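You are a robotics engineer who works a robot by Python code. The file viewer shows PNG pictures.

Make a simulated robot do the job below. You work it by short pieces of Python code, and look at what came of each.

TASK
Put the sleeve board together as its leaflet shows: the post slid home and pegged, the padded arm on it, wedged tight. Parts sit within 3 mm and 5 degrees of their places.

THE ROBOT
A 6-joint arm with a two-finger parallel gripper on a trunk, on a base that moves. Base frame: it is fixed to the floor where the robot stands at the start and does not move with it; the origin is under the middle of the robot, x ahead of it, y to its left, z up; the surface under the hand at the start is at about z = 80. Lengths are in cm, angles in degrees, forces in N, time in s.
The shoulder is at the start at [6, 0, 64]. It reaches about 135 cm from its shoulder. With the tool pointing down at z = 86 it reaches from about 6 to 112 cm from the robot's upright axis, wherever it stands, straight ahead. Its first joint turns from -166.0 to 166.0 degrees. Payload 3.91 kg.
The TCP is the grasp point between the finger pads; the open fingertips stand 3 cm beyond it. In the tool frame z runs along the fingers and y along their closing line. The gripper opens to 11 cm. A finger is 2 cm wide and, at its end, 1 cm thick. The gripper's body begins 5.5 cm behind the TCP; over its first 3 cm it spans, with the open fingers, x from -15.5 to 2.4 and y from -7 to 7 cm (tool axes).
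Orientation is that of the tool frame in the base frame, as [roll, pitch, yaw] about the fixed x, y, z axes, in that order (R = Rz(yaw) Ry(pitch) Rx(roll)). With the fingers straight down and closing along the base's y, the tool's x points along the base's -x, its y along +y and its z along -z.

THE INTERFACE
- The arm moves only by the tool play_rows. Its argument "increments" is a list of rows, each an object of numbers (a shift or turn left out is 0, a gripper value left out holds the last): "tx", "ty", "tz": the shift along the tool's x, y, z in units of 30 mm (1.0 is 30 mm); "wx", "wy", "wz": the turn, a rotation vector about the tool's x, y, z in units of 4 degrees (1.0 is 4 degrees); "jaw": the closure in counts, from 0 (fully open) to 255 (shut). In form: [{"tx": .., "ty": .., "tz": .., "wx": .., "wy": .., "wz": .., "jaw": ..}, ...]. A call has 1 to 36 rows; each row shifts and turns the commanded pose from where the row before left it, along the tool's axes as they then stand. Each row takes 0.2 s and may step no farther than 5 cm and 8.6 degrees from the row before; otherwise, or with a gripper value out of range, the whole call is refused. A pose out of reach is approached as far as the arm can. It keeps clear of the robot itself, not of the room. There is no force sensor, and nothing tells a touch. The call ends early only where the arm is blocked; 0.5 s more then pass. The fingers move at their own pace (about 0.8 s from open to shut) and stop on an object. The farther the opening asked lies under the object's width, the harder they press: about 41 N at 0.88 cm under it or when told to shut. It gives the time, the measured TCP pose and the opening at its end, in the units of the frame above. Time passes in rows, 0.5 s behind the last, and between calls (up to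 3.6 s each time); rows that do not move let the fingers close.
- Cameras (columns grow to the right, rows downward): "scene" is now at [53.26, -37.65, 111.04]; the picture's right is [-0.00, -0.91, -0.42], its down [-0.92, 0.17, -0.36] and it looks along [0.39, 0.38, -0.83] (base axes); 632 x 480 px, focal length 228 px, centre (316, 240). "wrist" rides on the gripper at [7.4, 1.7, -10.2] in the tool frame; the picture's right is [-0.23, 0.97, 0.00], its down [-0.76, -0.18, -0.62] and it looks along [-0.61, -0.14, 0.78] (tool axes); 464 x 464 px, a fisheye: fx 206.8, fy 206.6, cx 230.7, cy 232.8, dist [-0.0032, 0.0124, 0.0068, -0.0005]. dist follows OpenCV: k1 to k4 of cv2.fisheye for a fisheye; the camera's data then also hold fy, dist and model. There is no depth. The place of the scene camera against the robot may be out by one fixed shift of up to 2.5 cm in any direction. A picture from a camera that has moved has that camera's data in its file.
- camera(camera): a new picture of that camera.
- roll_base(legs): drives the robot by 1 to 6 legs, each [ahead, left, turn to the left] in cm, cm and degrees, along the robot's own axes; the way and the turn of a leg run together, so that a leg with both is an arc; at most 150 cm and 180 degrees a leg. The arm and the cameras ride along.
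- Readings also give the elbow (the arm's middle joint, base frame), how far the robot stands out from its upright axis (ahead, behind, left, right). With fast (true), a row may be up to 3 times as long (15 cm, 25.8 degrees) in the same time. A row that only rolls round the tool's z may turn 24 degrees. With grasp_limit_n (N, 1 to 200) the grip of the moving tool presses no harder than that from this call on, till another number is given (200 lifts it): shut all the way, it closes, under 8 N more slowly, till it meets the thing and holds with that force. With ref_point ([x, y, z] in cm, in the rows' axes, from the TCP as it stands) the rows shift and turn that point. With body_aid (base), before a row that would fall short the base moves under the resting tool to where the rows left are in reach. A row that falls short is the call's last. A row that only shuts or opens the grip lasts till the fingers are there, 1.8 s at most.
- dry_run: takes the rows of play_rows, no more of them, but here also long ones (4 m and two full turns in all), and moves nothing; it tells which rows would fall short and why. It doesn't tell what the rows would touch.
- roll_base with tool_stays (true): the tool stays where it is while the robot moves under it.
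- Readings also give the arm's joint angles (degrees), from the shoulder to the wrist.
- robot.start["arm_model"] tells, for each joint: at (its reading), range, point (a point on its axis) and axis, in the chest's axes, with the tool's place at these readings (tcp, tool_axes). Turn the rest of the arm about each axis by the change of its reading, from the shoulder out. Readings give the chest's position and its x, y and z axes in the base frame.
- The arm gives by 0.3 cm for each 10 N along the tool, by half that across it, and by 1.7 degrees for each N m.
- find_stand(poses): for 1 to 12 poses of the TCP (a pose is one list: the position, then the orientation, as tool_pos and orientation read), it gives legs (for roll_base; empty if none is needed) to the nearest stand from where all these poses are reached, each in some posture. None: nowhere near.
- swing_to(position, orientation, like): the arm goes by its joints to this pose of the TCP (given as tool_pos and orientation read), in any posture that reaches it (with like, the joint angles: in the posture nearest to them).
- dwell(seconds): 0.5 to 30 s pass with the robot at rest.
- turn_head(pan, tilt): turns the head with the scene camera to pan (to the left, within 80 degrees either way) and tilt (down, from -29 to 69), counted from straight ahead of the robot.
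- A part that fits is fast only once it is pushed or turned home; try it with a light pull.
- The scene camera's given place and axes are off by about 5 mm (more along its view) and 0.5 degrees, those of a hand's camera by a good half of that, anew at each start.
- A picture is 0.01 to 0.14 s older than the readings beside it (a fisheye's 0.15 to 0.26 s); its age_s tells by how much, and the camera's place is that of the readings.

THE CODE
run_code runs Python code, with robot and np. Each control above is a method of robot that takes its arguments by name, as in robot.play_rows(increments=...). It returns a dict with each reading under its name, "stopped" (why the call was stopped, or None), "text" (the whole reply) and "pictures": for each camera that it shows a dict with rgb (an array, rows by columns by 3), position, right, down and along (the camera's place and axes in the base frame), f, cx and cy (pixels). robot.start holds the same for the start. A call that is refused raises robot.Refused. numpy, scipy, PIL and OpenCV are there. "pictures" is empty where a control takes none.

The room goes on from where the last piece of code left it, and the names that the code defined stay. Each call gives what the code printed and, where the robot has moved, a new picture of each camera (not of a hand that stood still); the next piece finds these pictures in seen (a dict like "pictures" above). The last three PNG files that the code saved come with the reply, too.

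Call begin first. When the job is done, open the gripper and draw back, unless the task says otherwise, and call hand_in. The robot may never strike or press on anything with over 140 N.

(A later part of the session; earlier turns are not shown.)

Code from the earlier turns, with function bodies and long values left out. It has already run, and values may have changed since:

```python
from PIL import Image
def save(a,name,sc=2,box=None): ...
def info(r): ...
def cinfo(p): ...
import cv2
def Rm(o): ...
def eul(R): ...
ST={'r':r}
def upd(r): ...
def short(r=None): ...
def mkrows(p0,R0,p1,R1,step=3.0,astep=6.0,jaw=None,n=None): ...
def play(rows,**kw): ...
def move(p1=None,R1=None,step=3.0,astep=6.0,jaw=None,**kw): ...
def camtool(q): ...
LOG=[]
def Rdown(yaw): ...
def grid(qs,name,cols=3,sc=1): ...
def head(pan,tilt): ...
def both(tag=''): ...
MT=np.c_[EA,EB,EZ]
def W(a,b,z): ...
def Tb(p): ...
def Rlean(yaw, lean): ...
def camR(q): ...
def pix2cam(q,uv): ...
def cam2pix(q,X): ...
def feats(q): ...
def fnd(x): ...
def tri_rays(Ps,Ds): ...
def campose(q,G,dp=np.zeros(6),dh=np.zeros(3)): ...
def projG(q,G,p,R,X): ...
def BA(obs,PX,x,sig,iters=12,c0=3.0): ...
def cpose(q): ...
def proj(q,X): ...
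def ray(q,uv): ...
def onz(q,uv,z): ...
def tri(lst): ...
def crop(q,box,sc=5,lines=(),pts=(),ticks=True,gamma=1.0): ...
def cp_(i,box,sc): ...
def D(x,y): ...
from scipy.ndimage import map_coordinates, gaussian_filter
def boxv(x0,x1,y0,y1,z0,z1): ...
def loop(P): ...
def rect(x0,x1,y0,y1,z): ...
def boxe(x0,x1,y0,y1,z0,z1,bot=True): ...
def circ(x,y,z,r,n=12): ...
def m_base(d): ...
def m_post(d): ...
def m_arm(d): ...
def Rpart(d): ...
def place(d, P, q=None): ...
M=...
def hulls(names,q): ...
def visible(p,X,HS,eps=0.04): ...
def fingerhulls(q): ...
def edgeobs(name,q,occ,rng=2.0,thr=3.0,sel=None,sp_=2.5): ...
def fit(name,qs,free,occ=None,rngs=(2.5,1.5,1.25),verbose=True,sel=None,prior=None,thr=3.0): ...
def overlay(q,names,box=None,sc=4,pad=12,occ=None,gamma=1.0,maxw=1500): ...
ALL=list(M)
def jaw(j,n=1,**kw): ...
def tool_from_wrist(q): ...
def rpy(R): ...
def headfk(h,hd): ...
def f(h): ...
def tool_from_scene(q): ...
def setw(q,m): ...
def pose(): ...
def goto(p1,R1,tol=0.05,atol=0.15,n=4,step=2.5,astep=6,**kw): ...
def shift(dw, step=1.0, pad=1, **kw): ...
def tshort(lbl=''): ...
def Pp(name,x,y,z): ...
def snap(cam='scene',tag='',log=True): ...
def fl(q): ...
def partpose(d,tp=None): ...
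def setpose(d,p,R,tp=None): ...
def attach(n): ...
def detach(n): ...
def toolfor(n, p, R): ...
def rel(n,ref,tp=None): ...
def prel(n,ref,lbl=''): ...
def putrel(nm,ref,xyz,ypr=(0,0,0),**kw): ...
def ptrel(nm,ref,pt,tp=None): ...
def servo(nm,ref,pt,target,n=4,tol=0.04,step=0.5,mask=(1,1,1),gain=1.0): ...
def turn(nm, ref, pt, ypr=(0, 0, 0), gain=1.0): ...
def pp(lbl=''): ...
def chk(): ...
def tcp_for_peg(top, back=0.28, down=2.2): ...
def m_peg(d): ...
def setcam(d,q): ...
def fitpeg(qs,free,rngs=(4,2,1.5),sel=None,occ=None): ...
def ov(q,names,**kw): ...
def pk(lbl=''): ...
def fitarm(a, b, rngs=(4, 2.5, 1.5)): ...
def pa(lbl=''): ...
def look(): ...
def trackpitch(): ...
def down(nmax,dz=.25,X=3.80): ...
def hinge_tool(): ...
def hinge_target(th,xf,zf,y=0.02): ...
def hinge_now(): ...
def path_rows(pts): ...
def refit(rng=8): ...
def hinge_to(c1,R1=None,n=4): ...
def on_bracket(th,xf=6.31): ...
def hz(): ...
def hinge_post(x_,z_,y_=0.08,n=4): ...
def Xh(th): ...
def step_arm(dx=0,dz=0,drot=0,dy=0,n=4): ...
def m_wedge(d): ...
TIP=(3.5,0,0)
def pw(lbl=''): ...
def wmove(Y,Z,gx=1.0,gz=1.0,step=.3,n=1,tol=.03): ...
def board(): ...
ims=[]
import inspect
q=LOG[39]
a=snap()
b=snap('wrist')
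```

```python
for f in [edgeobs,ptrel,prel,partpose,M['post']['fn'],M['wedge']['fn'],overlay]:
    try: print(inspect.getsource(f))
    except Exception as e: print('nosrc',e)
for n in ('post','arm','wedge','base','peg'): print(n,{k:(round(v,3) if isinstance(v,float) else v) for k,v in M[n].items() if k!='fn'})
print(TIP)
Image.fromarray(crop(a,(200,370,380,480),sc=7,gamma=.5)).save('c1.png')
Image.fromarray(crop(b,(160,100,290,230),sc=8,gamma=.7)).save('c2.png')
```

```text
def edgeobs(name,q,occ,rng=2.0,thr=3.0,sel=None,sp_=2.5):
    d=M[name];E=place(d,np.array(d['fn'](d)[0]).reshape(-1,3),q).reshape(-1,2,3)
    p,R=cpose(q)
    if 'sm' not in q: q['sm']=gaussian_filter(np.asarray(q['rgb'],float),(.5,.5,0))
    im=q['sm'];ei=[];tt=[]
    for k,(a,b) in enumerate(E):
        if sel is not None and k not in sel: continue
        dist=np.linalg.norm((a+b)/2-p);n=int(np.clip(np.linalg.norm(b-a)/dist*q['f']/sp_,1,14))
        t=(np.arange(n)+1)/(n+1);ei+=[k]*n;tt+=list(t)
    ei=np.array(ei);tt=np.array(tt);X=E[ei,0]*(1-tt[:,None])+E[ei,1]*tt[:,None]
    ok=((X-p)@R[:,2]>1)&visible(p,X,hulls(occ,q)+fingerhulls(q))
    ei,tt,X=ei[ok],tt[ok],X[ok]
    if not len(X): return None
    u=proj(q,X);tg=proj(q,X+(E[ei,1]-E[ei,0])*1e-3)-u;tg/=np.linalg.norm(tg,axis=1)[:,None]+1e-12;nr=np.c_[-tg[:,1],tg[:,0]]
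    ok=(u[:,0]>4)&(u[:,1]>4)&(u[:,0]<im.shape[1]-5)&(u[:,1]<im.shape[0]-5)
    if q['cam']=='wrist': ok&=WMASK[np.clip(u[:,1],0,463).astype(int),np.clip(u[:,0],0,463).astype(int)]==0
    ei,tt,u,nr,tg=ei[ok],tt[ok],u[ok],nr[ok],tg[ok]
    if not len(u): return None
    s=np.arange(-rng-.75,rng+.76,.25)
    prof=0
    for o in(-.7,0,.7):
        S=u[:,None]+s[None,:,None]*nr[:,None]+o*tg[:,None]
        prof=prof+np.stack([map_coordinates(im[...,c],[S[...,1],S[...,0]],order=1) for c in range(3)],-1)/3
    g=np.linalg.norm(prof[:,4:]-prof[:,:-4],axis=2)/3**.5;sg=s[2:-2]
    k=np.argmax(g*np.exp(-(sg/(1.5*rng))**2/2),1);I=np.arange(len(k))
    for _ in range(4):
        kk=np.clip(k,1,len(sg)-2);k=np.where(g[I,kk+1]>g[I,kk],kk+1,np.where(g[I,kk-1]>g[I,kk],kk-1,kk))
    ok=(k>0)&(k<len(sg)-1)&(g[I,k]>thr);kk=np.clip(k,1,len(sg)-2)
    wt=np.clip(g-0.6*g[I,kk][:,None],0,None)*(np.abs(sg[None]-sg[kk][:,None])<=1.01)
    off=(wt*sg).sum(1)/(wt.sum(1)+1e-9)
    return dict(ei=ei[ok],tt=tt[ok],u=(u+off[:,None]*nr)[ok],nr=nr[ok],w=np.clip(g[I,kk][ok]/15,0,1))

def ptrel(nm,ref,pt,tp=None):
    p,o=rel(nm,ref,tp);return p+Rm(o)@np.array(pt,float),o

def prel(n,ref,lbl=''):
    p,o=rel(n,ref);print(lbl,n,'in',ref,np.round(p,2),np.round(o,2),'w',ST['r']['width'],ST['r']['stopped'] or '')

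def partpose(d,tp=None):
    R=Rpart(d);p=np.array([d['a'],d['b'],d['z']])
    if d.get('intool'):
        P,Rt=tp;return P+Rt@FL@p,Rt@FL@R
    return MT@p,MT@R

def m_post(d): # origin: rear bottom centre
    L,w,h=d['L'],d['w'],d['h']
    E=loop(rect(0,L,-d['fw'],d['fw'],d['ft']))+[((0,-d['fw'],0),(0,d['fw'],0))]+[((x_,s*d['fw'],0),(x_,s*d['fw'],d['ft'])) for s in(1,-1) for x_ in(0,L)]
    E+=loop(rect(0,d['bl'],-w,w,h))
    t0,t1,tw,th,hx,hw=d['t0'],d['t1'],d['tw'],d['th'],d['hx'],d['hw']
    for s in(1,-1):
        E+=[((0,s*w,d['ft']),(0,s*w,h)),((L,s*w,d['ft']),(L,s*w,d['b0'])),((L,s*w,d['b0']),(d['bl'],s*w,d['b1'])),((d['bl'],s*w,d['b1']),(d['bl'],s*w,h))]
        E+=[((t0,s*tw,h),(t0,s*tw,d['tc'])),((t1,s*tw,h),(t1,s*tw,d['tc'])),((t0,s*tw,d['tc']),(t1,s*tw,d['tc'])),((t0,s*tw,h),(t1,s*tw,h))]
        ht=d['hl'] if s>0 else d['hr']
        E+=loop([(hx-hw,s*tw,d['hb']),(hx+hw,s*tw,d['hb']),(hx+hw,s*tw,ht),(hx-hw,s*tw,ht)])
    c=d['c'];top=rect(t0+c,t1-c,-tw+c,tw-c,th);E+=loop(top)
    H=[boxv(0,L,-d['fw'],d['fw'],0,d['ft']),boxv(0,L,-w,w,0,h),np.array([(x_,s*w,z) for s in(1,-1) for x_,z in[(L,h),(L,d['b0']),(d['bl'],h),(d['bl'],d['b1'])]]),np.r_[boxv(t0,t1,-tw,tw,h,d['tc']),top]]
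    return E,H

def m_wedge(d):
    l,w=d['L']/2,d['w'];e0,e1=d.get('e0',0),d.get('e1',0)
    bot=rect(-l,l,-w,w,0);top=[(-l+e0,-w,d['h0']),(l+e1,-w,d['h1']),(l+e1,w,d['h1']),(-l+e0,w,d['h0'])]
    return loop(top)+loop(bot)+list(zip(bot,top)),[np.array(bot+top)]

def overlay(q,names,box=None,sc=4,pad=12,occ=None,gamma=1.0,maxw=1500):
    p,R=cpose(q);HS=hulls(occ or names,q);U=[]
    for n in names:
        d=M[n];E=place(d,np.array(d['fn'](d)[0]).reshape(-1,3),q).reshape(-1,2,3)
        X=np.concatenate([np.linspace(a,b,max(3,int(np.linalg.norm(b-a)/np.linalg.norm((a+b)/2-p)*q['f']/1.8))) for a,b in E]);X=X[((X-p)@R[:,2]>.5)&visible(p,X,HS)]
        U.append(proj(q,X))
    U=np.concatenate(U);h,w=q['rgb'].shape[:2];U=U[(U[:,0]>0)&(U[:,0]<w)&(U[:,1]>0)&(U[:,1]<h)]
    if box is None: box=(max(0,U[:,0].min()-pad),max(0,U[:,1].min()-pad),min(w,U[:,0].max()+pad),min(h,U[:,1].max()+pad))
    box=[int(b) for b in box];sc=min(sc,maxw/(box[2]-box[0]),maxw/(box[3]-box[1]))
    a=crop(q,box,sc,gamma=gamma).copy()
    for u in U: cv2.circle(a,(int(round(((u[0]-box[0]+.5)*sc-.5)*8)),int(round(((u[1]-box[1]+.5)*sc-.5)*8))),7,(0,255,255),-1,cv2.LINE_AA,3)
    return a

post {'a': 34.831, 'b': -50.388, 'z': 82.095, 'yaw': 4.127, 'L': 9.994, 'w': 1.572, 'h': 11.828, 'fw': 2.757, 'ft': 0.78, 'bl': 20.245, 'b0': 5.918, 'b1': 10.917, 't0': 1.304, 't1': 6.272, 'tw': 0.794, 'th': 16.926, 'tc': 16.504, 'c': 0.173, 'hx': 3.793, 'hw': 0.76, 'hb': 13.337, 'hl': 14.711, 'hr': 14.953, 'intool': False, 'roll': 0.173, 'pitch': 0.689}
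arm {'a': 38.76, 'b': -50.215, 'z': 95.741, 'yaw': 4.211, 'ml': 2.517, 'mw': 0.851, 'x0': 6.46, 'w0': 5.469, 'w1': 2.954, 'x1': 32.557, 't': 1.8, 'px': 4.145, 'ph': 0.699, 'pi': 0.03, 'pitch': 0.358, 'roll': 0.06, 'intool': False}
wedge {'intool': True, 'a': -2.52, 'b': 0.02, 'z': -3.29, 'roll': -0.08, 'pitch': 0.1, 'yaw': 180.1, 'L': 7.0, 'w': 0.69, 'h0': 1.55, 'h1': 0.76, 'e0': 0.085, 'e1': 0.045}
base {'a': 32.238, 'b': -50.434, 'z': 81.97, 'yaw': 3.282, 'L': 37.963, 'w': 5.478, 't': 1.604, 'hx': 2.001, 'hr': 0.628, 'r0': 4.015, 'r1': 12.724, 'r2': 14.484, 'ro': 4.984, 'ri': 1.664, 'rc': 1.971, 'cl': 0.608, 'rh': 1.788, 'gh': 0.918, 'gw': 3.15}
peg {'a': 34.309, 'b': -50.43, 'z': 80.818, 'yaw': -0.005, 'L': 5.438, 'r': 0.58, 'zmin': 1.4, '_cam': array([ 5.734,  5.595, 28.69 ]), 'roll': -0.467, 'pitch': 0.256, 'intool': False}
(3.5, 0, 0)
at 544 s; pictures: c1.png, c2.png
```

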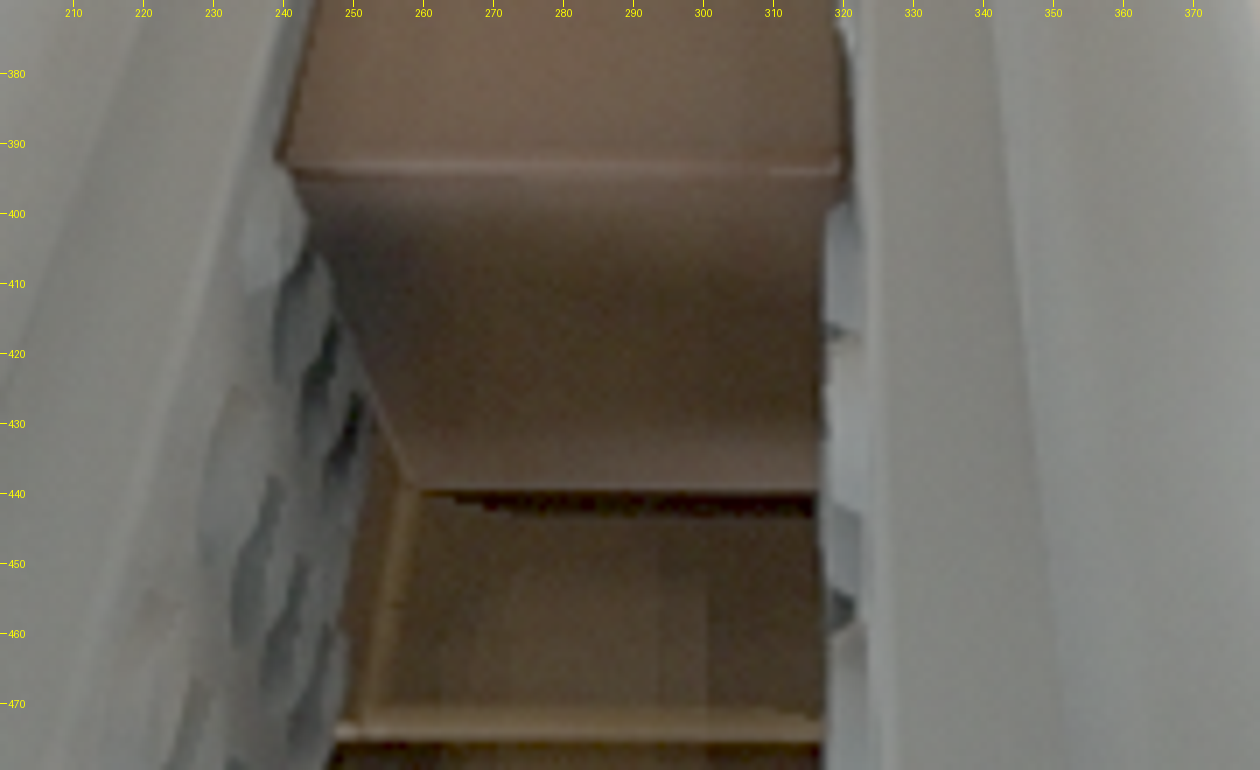

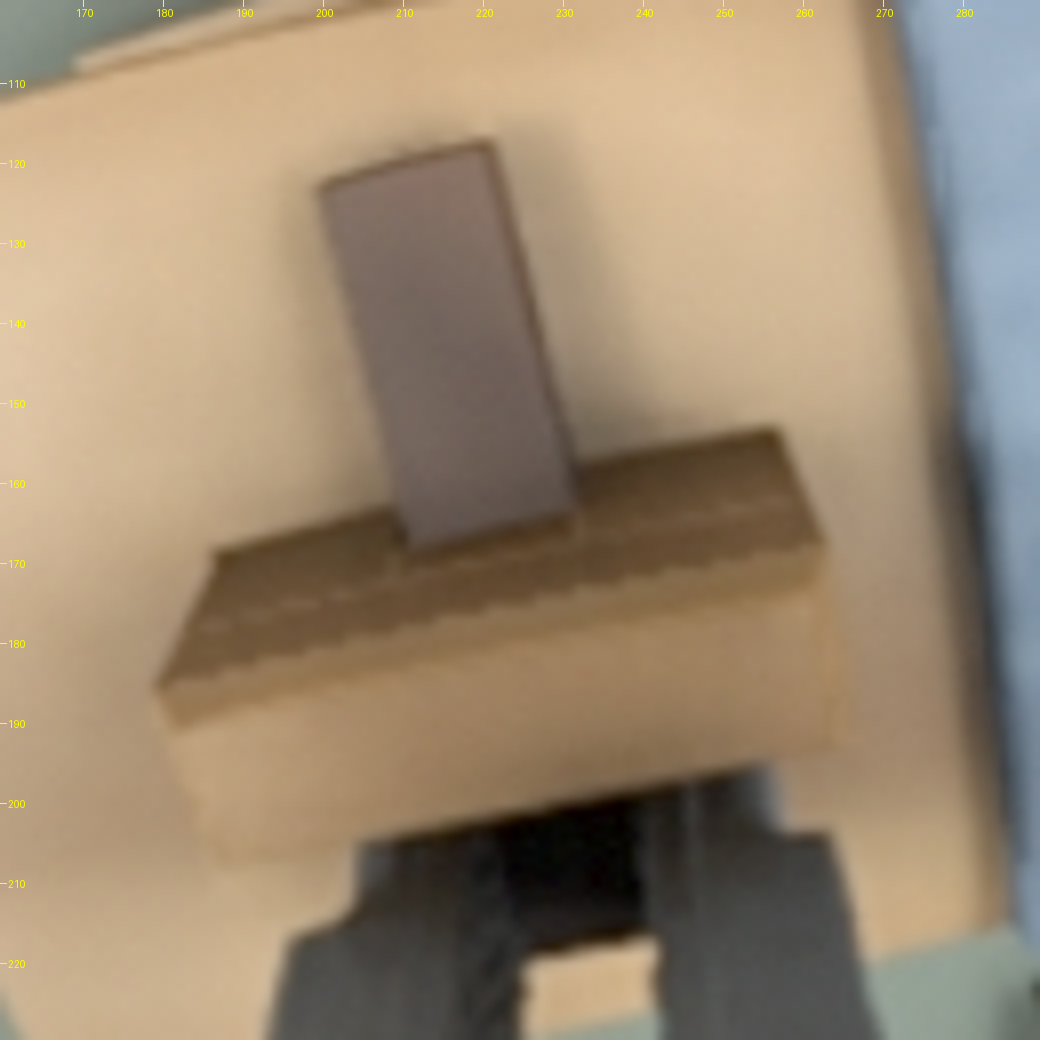

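```python
Ep=np.array(M['post']['fn'](M['post'])[0]);TEN=[k for k,e in enumerate(Ep) if e[:,2].min()>M['post']['h']+3.5 or (e[:,2].min()>=M['post']['h']-.01 and e[:,2].max()>M['post']['h']+4)]
print(TEN)
# update models for the shift
def upd_models(a,b,verbose=True):
    fit('arm',[a,b],['a','b','yaw'],ALL,verbose=verbose,prior=dict(a=.3,b=.3,yaw=1))
    fit('base',[a,b],['a','b','yaw'],ALL,verbose=verbose,prior=dict(a=.3,b=.3,yaw=1))
M0={n:dict(M[n]) for n in M}
M['post']['b']+=.3;M['post']['yaw']-=.8;M['base']['b']+=.3;M['base']['yaw']-=.8;M['peg']['b']+=.3;M['arm']['b']+=.25;M['arm']['yaw']-=.8
upd_models(a,b)
M['post']['yaw']=M['arm']['yaw']-.08
fit('post',[a,b],['a','b'],ALL,sel=TEN)
TR=[]
def meas(lbl=''):
    a=snap();b=snap('wrist');upd_models(a,b,False);M['post']['yaw']=M['arm']['yaw']-.08
    fit('post',[a,b],['a','b'],ALL,sel=TEN,verbose=False,rngs=(2,1.25))
    tp=pose();c,_=ptrel('wedge','post',(0,0,0),tp);c2,_=ptrel('wedge','arm',(0,0,0),tp);T=Tb(tp[0])
    row=[T[1],c[1],c2[1],M['arm']['b'],M['arm']['yaw'],M['base']['b'],M['base']['yaw'],c2[2]];TR.append((row,a,b))
    print(lbl,'hand b %.3f | wedge-tenon %.3f wedge-arm %.3f | arm b %.3f yaw %.2f | base b %.3f yaw %.2f | z %.3f'%tuple(row))
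meas('start')
dY=partpose(M['arm'])[1][:,1]
for k in range(5):
    shift(-0.06*dY,step=.06,pad=3);meas('pull %d'%k)
```

```text
[17, 18, 19, 29, 30, 31, 37, 38, 39, 40]
arm n 120 med 0.306 a=38.72(0.00) b=-49.91(0.00) yaw=3.52(0.07)
base n 113 med 0.153 a=32.23(0.01) b=-50.13(0.01) yaw=2.87(0.05)
post n 68 med 0.115 a=34.80(0.01) b=-50.02(0.01)
start hand b -52.043 | wedge-tenon 0.283 wedge-arm 0.362 | arm b -49.906 yaw 3.51 | base b -50.134 yaw 2.87 | z -0.019
pull 0 hand b -52.029 | wedge-tenon 0.287 wedge-arm 0.371 | arm b -49.899 yaw 3.42 | base b -50.122 yaw 2.87 | z -0.024
pull 1 hand b -52.028 | wedge-tenon 0.291 wedge-arm 0.371 | arm b -49.896 yaw 3.45 | base b -50.115 yaw 2.85 | z -0.022
pull 2 hand b -52.090 | wedge-tenon 0.288 wedge-arm 0.295 | arm b -49.879 yaw 3.61 | base b -50.155 yaw 2.92 | z -0.022
pull 3 hand b -52.184 | wedge-tenon 0.230 wedge-arm 0.235 | arm b -49.917 yaw 3.67 | base b -50.189 yaw 2.91 | z -0.019
pull 4 hand b -52.254 | wedge-tenon 0.160 wedge-arm 0.162 | arm b -49.915 yaw 3.69 | base b -50.184 yaw 2.91 | z -0.009
at 549 s; pictures: scene, wrist
```

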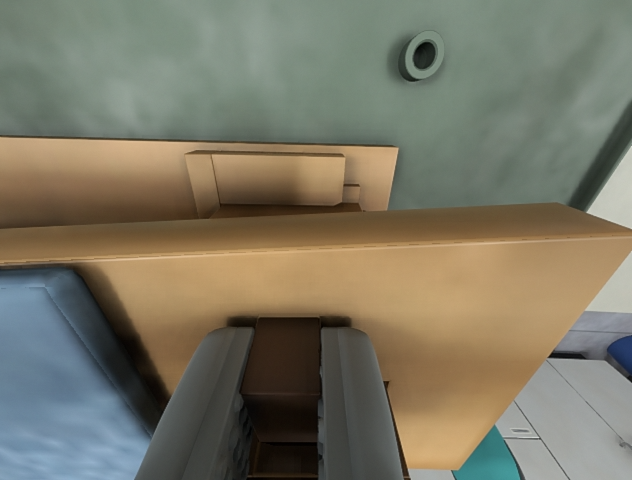

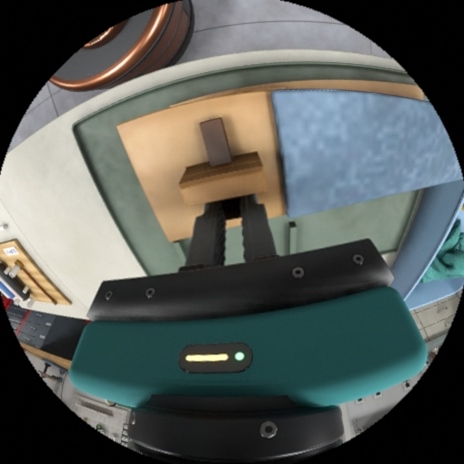

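```python
for k in range(2):
    shift(0.08*dY,step=.08,pad=3);meas('push %d'%k)
q=LOG[39];print('LOG39 head',q['head'],'tp',np.round(Tb(q['tp']),2),'rpy',np.round(rpy(q['tR']),1),'cam',np.round(Tb(cpose(q)[0]),2),'along',np.round(MT.T@cpose(q)[1][:,2],2),q['J'])
print(ST['r']['joint angles'])
```

```text
push 0 hand b -52.193 | wedge-tenon 0.174 wedge-arm 0.195 | arm b -49.891 yaw 3.73 | base b -50.183 yaw 2.93 | z -0.007
push 1 hand b -52.130 | wedge-tenon 0.213 wedge-arm 0.229 | arm b -49.860 yaw 3.69 | base b -50.151 yaw 2.89 | z -0.014
LOG39 head [0.0, -20.0] tp [ 13.9  -65.92  99.93] rpy [ -0.6 -44.9 -89.6] cam [ 13.39 -74.52 111.2 ] along [-0.01 -0.9  -0.43] [33.4, -10.5, 0.0, 114.3, -15.6, 32.9, 21.2]
[8.9, -0.6, 0.0, 99.1, -0.5, 81.4, 32.1]
at 551 s; pictures: scene, wrist
```

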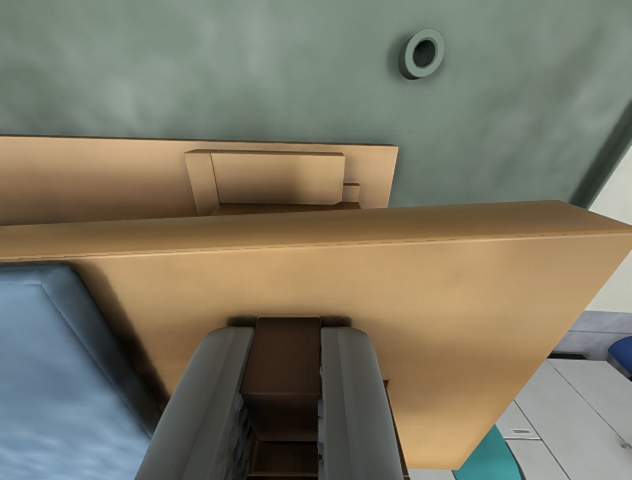

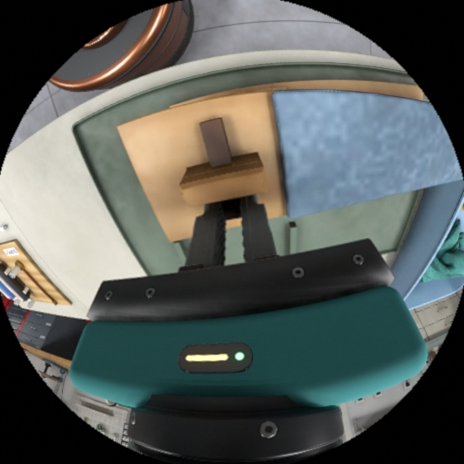

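```python
detach('wedge')
jaw(212,3);print(ST['r']['width'])
jaw(200,2);print(ST['r']['width'])
shift([0,0,1.5],step=.5);shift([0,0,4.5],step=1.5,pad=2)
a,b=both()
fit('wedge',[a,b],['a','b','yaw'],ALL)
upd_models(a,b);fit('post',[a,b],['a','b'],ALL,sel=TEN)
prel('wedge','post');prel('wedge','arm')
Image.fromarray(ov(a,['wedge','post','arm'],box=(150,200,480,480),sc=4)).save('o1.png')
Image.fromarray(ov(b,['wedge','post','arm'],box=(140,120,320,300),sc=6)).save('o2.png')
```

```text
1.87
2.37
wedge n 135 med 0.215 a=38.79(0.01) b=-49.63(0.00) yaw=93.66(0.21)
arm n 176 med 0.312 a=38.74(0.01) b=-49.90(0.00) yaw=3.41(0.04)
base n 82 med 0.167 a=32.25(0.01) b=-50.16(0.01) yaw=2.93(0.05)
post n 153 med 0.231 a=34.81(0.01) b=-50.04(0.01)
 wedge in post [ 3.83  0.2  13.68] [-0.25  0.49 90.05] w 2.37 
 wedge in arm [ 0.06  0.27 -0.01] [ 0.08  0.38 90.25] w 2.37
at 556 s; pictures: scene, wrist, o1.png, o2.png
```

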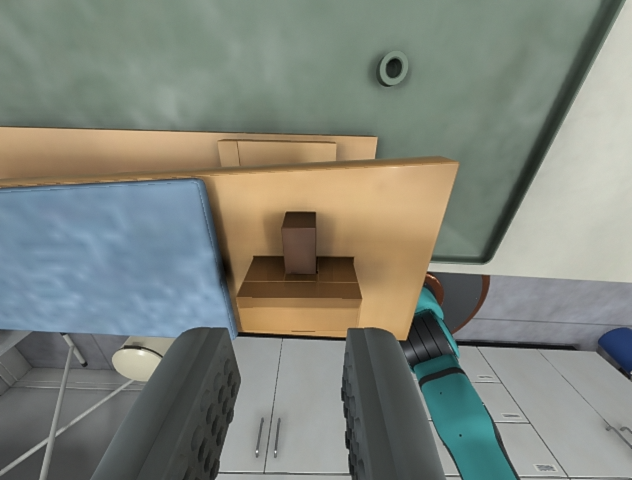

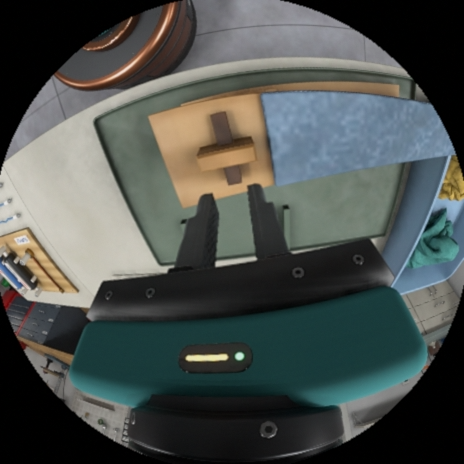

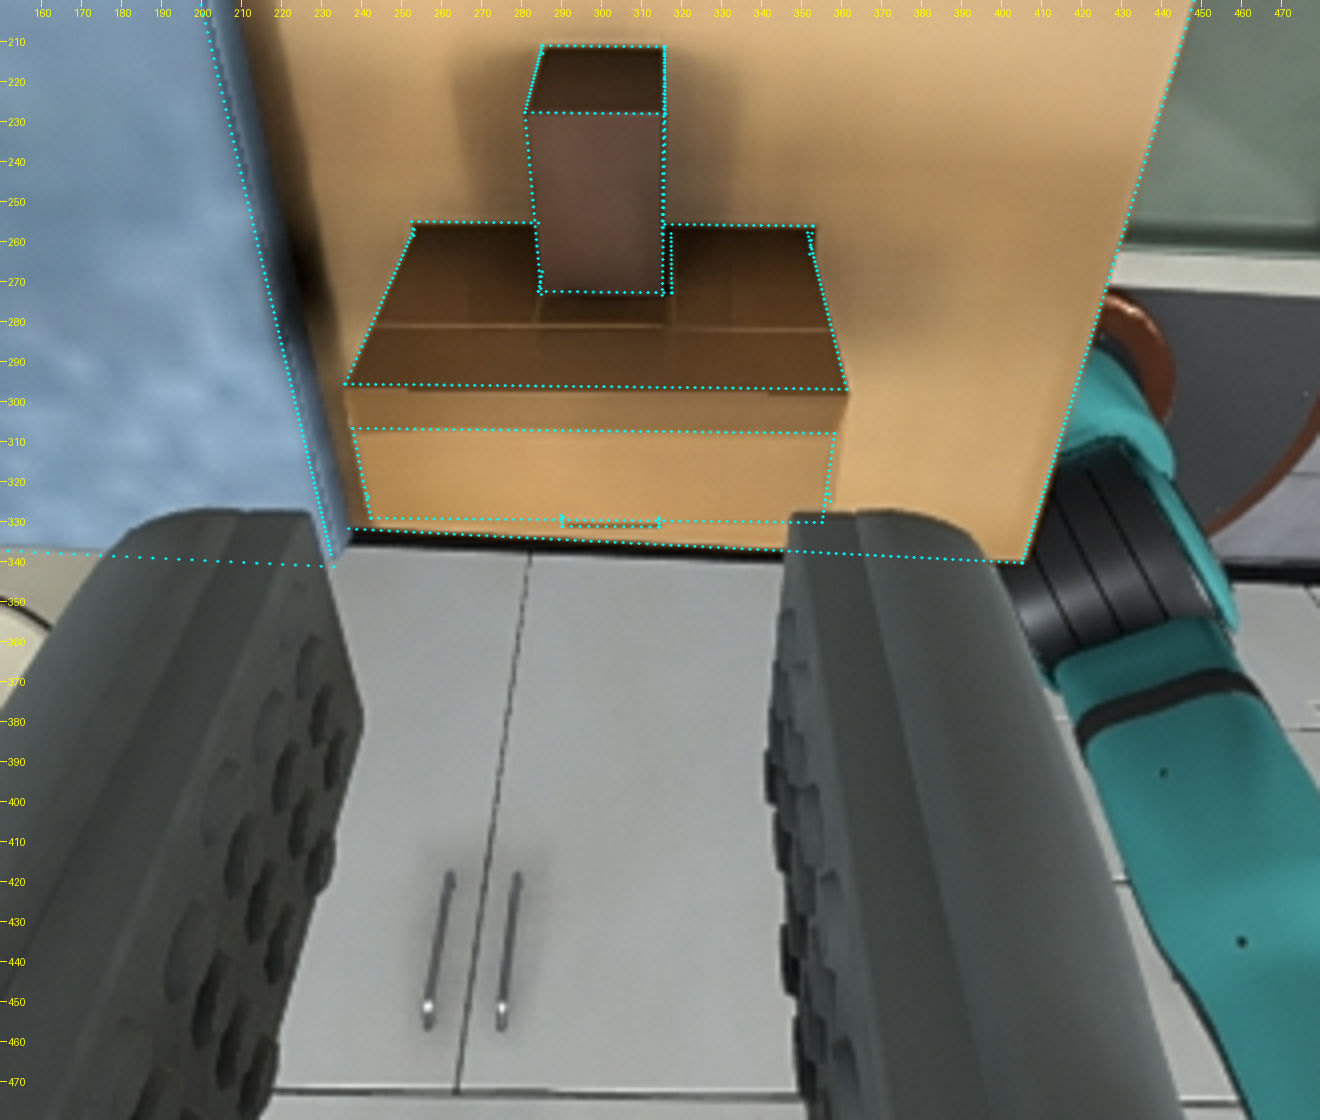

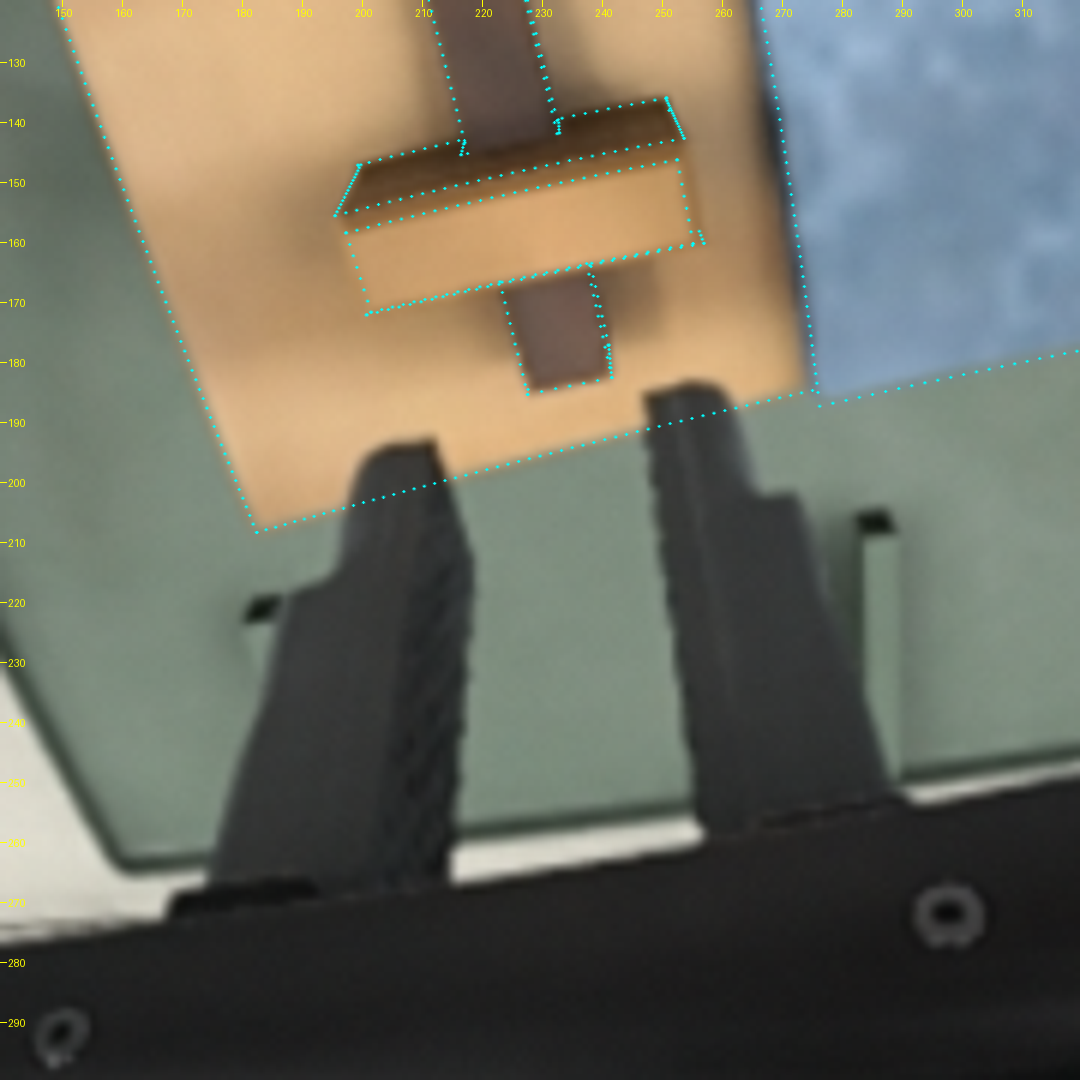

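```python
sift=cv2.SIFT_create(contrastThreshold=.02)
def feats(q,s=2):
    g=cv2.cvtColor(np.asarray(q['rgb']).astype(np.uint8),cv2.COLOR_RGB2GRAY);g=cv2.resize(g,None,fx=s,fy=s,interpolation=cv2.INTER_CUBIC)
    k,d=sift.detectAndCompute(g,None);return (np.array([x.pt for x in k])+.5)/s-.5,d
def rayq(q,u):
    p,R=cpose(q);d=R@np.array([(u[0]-q['cx'])/q['f'],(u[1]-q['cy'])/q['f'],1]);return p,d/np.linalg.norm(d)
q0=LOG[39];k0,d0=feats(q0)
mask=(k0[:,1]>180)&(k0[:,0]>60)&(k0[:,0]<485);k0,d0=k0[mask],d0[mask]
PTS=[]
for i in range(0,46):
    q=LOG[i]
    if q['cam']!='scene' or i==39: continue
    k1,d1=feats(q);ms=cv2.BFMatcher().knnMatch(d0,d1,k=2);good=[]
    for m,n in ms:
        if m.distance<.75*n.distance:
            p0,r0=rayq(q0,k0[m.queryIdx]);p1,r1=rayq(q,k1[m.trainIdx])
            t,*_=np.linalg.lstsq(np.c_[r0,-r1],p1-p0,rcond=None);X0=p0+t[0]*r0;X1=p1+t[1]*r1
            if np.linalg.norm(X0-X1)<.3 and 10<t[0]<60 and np.degrees(np.arccos(r0@r1))>10: good.append(Tb(X0))
    if len(good)>5: print(i,len(good),np.round(Tb(cpose(q)[0]),1));PTS+=good
PTS=np.array(PTS);c=np.median(PTS,0);keep=np.ones(len(PTS),bool)
for _ in range(6):
    c=PTS[keep].mean(0);nrm=np.linalg.svd(PTS[keep]-c)[2][2];r_=(PTS-c)@nrm;keep=np.abs(r_)<max(.3,2*np.median(np.abs(r_)))
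nrm*=np.sign(nrm[2]);print(keep.sum(),np.round(c,2),np.round(nrm,3),np.std(r_[keep]))
def onleaf(q,u):
    p,d=rayq(q,u);p=Tb(p);d=MT.T@d;return p+d*((c-p)@nrm)/(d@nrm)
LC,LN=c.copy(),nrm.copy()
for nm,u in dict(TL=(195,447),TR=(1204,461),BR=(1235,1199),BL=(120,1199),wedge=(882,1061)).items(): print(nm,np.round(onleaf(q0,np.array(u)/2.5),2))
```

```text
0 80 [  4.1 -63.8 117.2]
1 41 [ 44.1 -56.  120. ]
2 46 [ 47.9 -59.8 122.6]
3 36 [ 46.2 -58.1 121.1]
4 39 [ 44.1 -56.  120. ]
5 35 [ 42.6 -54.5 119.8]
6 15 [ 41.1 -53.  120. ]
9 133 [ 38.3 -58.8 121.5]
12 43 [ 44.1 -56.  120. ]
13 22 [ 47.1 -51.1 116. ]
15 7 [ 48.3 -53.2 116.2]
17 22 [ 46.2 -52.6 118.1]
19 27 [ 47.6 -56.2 116. ]
21 10 [ 48.4 -53.  118.1]
23 29 [ 49.4 -52.2 118.1]
25 100 [ 49.3 -43.1 112.1]
27 122 [ 27.3 -53.9 114.1]
749 [ 26.27 -89.24  90.07] [0.018 0.865 0.502] 0.0819000961807723
TL [ 38.26 -98.96 106.41]
TR [ -3.79 -98.16 106.5 ]
BR [ -3.56 -84.06  82.19]
BL [ 38.32 -84.32  81.16]
wedge [  9.54 -86.58  86.07]
at 556 s; pictures: none, as the robot has not moved
```

```python
shift([0,0,6],step=2)
head(0,-28)
Rl=Rlean(-45,16)
goto(W(12,-62,111),Rl,n=2,tol=.3,atol=1,step=3)
goto(W(8,-66,98),Rl,n=2,tol=.3,atol=1,step=2.5)
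a,b=both()
print(np.round(Tb(cpose(a)[0]),2),np.round(MT.T@cpose(a)[1][:,2],2),ST['r']['joint angles'])
```

```text
[  7.5  -80.46 104.88] [-0.   -0.69 -0.72] [41.1, -3.3, 0.0, 103.9, -0.9, 63.3, 4.3]
at 564 s; pictures: scene, wrist
```

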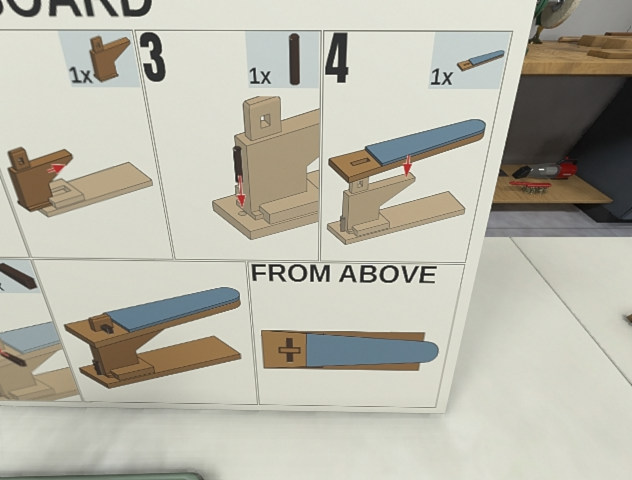

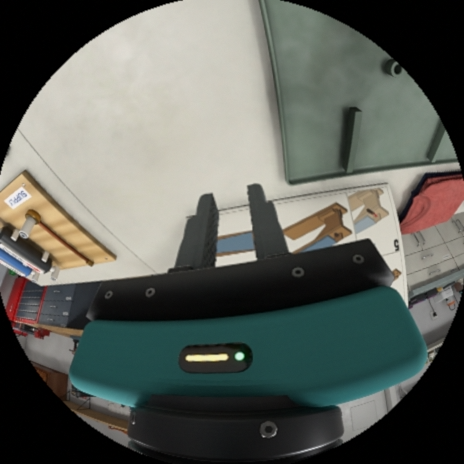

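```python
goto(W(10,-65.3,87),Rl,n=2,tol=.3,atol=1,step=2)
a,b=both();qa=a
print(np.round(Tb(cpose(a)[0]),2))
eu=np.cross(LN,[0,0,1]);eu/=np.linalg.norm(eu);eu*=-np.sign(eu[0]);ev=np.cross(LN,eu);ev*=-np.sign(ev[2])
def rectify(q,c0,w,h,ppc):
    uu,vv=np.meshgrid((np.arange(int(w*ppc))+.5)/ppc-w/2,(np.arange(int(h*ppc))+.5)/ppc-h/2)
    X=c0+uu[...,None]*eu+vv[...,None]*ev;U=proj(q,X.reshape(-1,3)@MT.T).reshape(*uu.shape,2)
    return np.stack([map_coordinates(np.asarray(q['rgb'],float)[...,k],[U[...,1],U[...,0]],order=3) for k in range(3)],-1).clip(0,255)
c0=onleaf(q0,np.array([882,1061])/2.5)
R1=rectify(a,c0,6,5.5,200);Image.fromarray(R1.astype(np.uint8)).save('rect.png')
R2=rectify(a,onleaf(q0,np.array([510,1000])/2.5),8,6,150);Image.fromarray(R2.astype(np.uint8)).save('rect2.png')
```

```text
[  9.41 -79.91  93.8 ]
at 567 s; pictures: scene, wrist, rect.png, rect2.png
```

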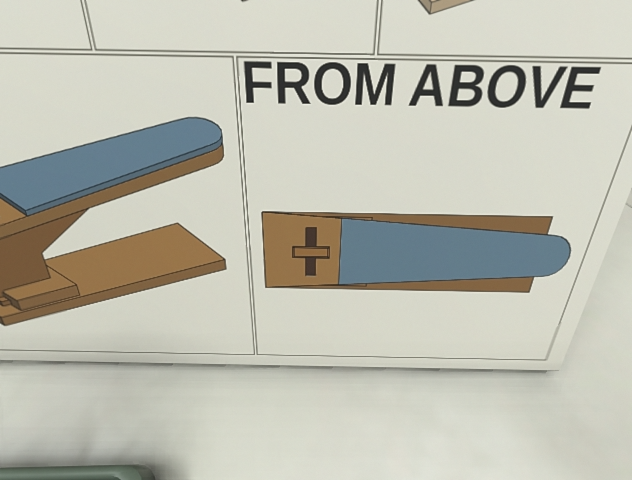

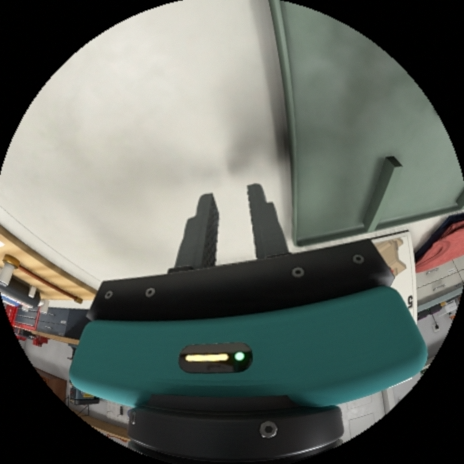

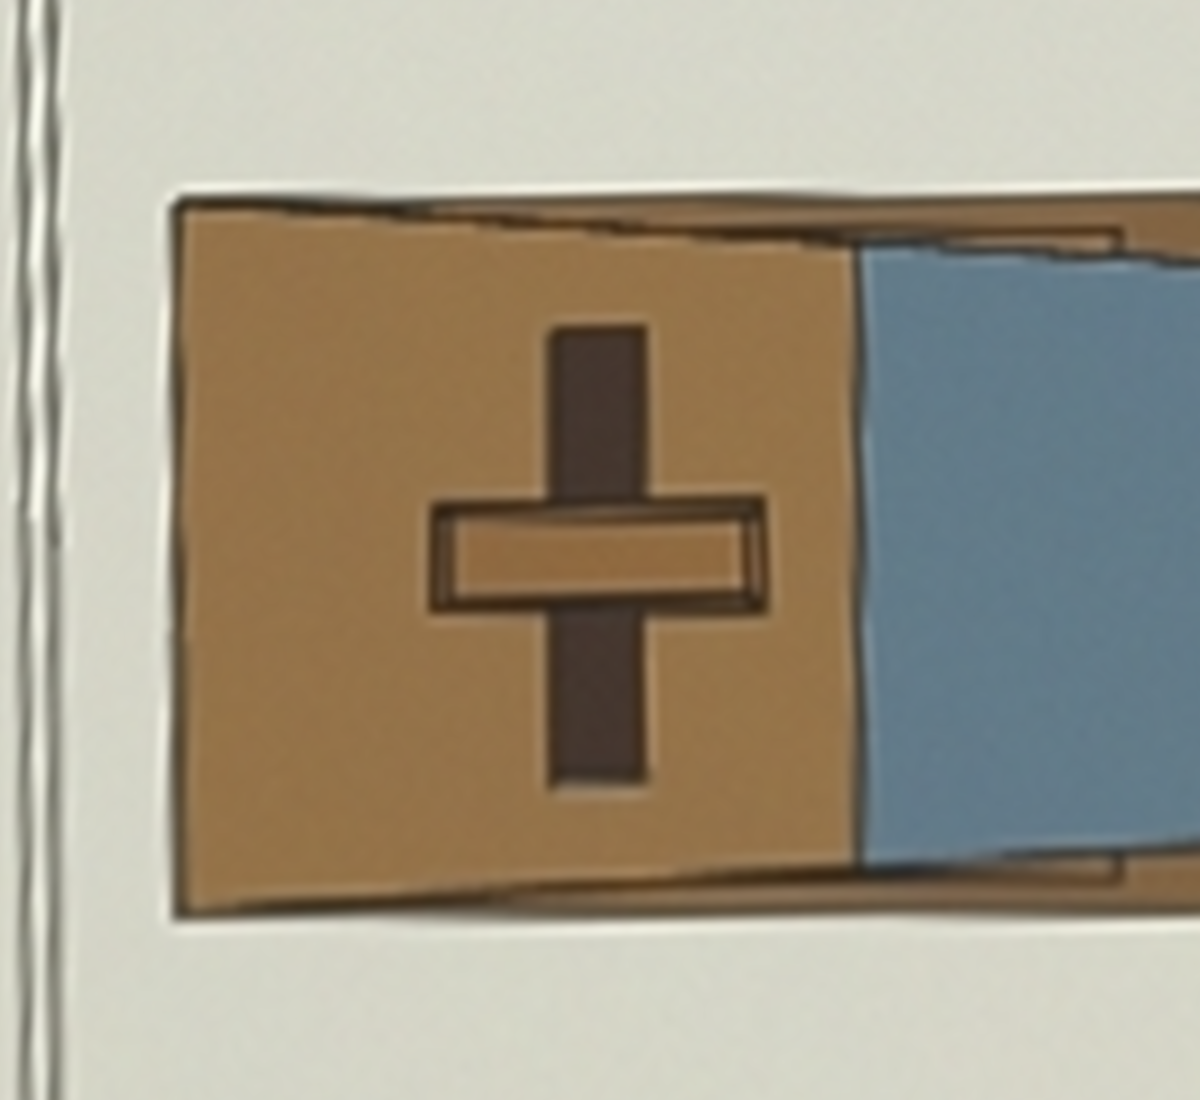

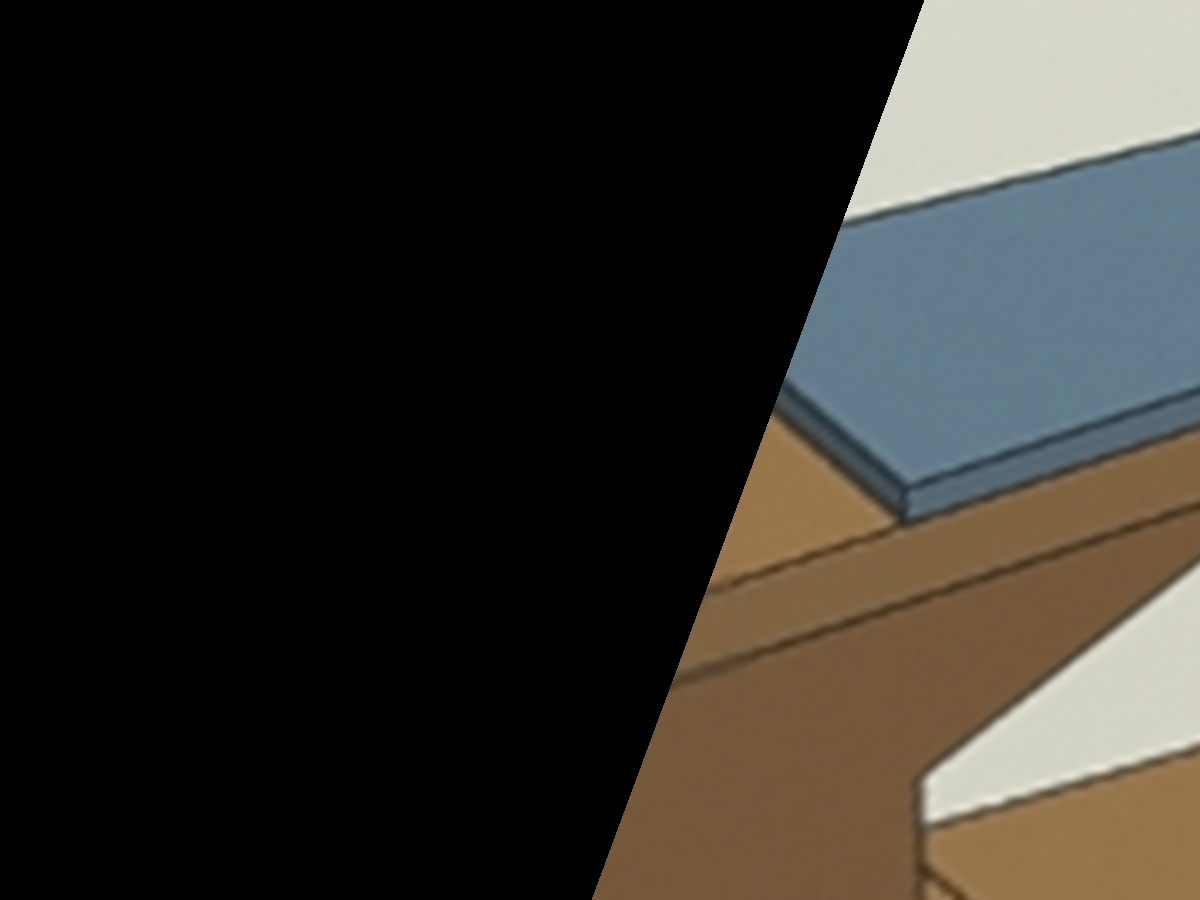

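```python
goto(W(12,-62,111),Rl,n=1,step=3)
head(0,25);jaw(0,2)
pa,Ra=partpose(M['arm'])
def pinchpose(t=8.3,ztip=-.75,xo=.5,yw=None):
    pa,Ra=partpose(M['arm']);t_=np.radians(t)
    if yw is None: yw=ptrel('wedge','arm',(0,0,0))[0][1]
    P1=np.array([yw-3.5+.085,1.55]);P2=np.array([5.469-.0645*(6.46+xo-1),ztip])
    u=np.array([np.cos(t_),-np.sin(t_)]);d=np.array([-np.sin(t_),-np.cos(t_)])
    c=(P1+P2)@u/2*u+(P2@d-3)*d
    X=np.array([1.,0,0]);Z=np.r_[0,d];Rt=np.c_[X,np.cross(Z,X),Z]
    return pa+Ra@np.r_[xo,c],Ra@Rt,(P2-P1)@u
pp,Rp,wp=pinchpose();print(np.round(Tb(pp),2),np.round(rpy(Rp),1),wp,np.round(rpy(Rdown(-131.5)),1))
goto(W(38,-50,113),Rdown(-131.5),n=1,step=3)
goto(pp-7*Rp[:,2],Rp,n=3,step=2)
a,b=both();print(ST['r']['joint angles'],ST['r']['width'])
def measw(qs,lbl='',verbose=False):
    fit('arm',qs,['a','b','yaw'],ALL,verbose=verbose,prior=dict(a=.3,b=.3,yaw=1));M['post']['yaw']=M['arm']['yaw']-.08
    fit('post',qs,['a','b'],ALL,sel=TEN,verbose=verbose,rngs=(2,1.25))
    fit('wedge',qs,['a','b','yaw'],ALL,verbose=verbose,prior=dict(yaw=.5))
    c,_=ptrel('wedge','post',(0,0,0));c2,_=ptrel('wedge','arm',(0,0,0))
    print(lbl,'width',ST['r']['width'],'| wedge-tenon %.3f wedge-arm %.3f | arm a %.2f b %.3f yaw %.2f'%(c[1],c2[1],M['arm']['a'],M['arm']['b'],M['arm']['yaw']))
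    return c[1]
measw([a,b],'above',True)
Image.fromarray(ov(a,['wedge','post','arm'],box=(150,150,480,430),sc=4)).save('o1.png')
```

```text
[ 39.18 -48.55  98.57] [   8.2   -0.4 -176.6] 8.476981449380983 [   0.     0.  -176.5]
[4.3, -6.2, 0.0, 98.3, -5.3, 81.5, 127.7] 11.02
arm n 171 med 0.324 a=38.75(0.01) b=-49.85(0.01) yaw=3.85(0.04)
post n 183 med 0.415 a=34.85(0.01) b=-50.04(0.00)
wedge n 112 med 0.265 a=38.85(0.01) b=-49.64(0.01) yaw=94.17(0.15)
above width 11.02 | wedge-tenon 0.184 wedge-arm 0.205 | arm a 38.75 b -49.848 yaw 3.85
at 579 s; pictures: scene, wrist, o1.png
```

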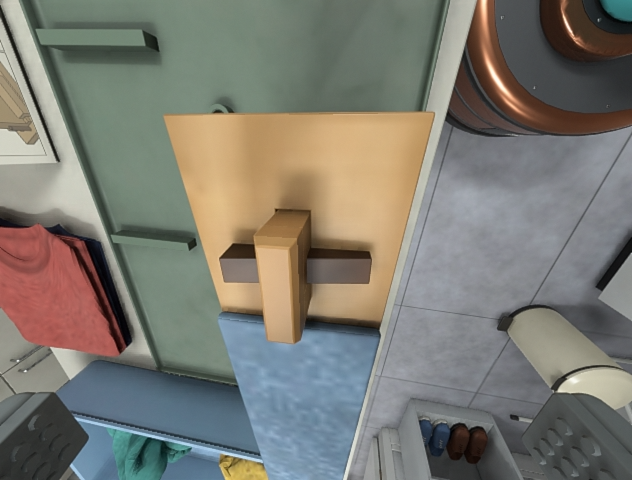

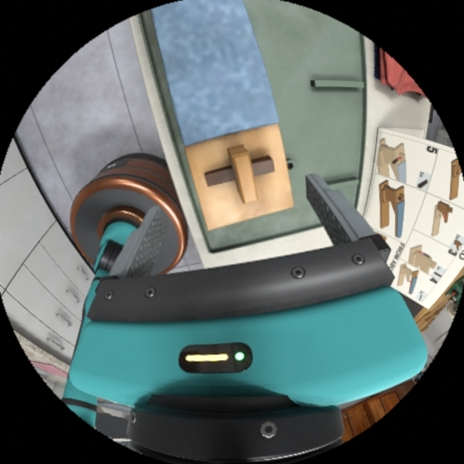

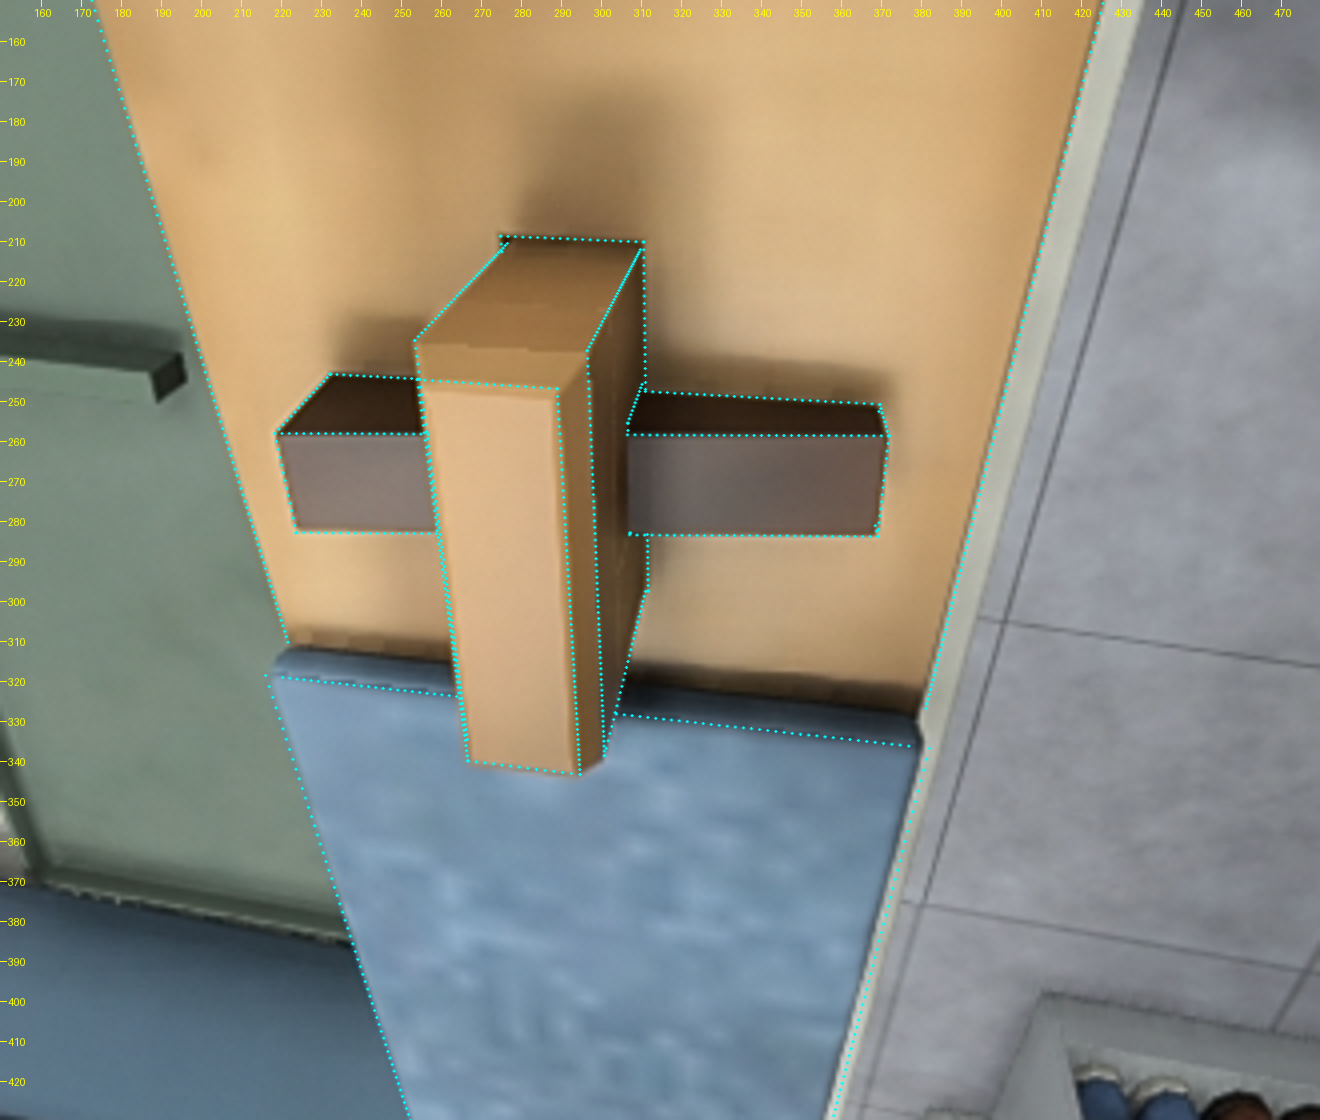

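```python
pp,Rp,wp=pinchpose();print(wp)
goto(pp-2.5*Rp[:,2],Rp,n=2,step=1.5)
goto(pp,Rp,n=3,step=.8)
a,b=both();measw([a,b],'down',True)
def fing(lbl=''):
    P,R=pose();pa,Ra=partpose(M['arm']);w=ST['r']['width']
    print(lbl,'tips in arm frame',[np.round(Ra.T@(P+R@np.array([0,s*w/2,3])-pa),2) for s in(1,-1)])
fing()
Image.fromarray(ov(a,['wedge','post','arm'],box=(0,150,632,480),sc=2.3)).save('o1.png')
Image.fromarray(ov(b,['wedge','post','arm'],box=(110,120,370,290),sc=5)).save('o2.png')
```

```text
8.539378059378874
arm n 88 med 0.221 a=38.73(0.00) b=-49.90(0.01) yaw=3.74(0.08)
post n 87 med 0.438 a=34.91(0.01) b=-50.05(0.01)
wedge n 88 med 0.294 a=38.88(0.00) b=-49.62(0.00) yaw=93.38(0.11)
down width 11.02 | wedge-tenon 0.221 wedge-arm 0.271 | arm a 38.73 b -49.901 yaw 3.74
 tips in arm frame [array([ 0.57, -4.48,  0.68]), array([ 0.53,  6.41, -0.95])]
at 585 s; pictures: scene, wrist, o1.png, o2.png
```

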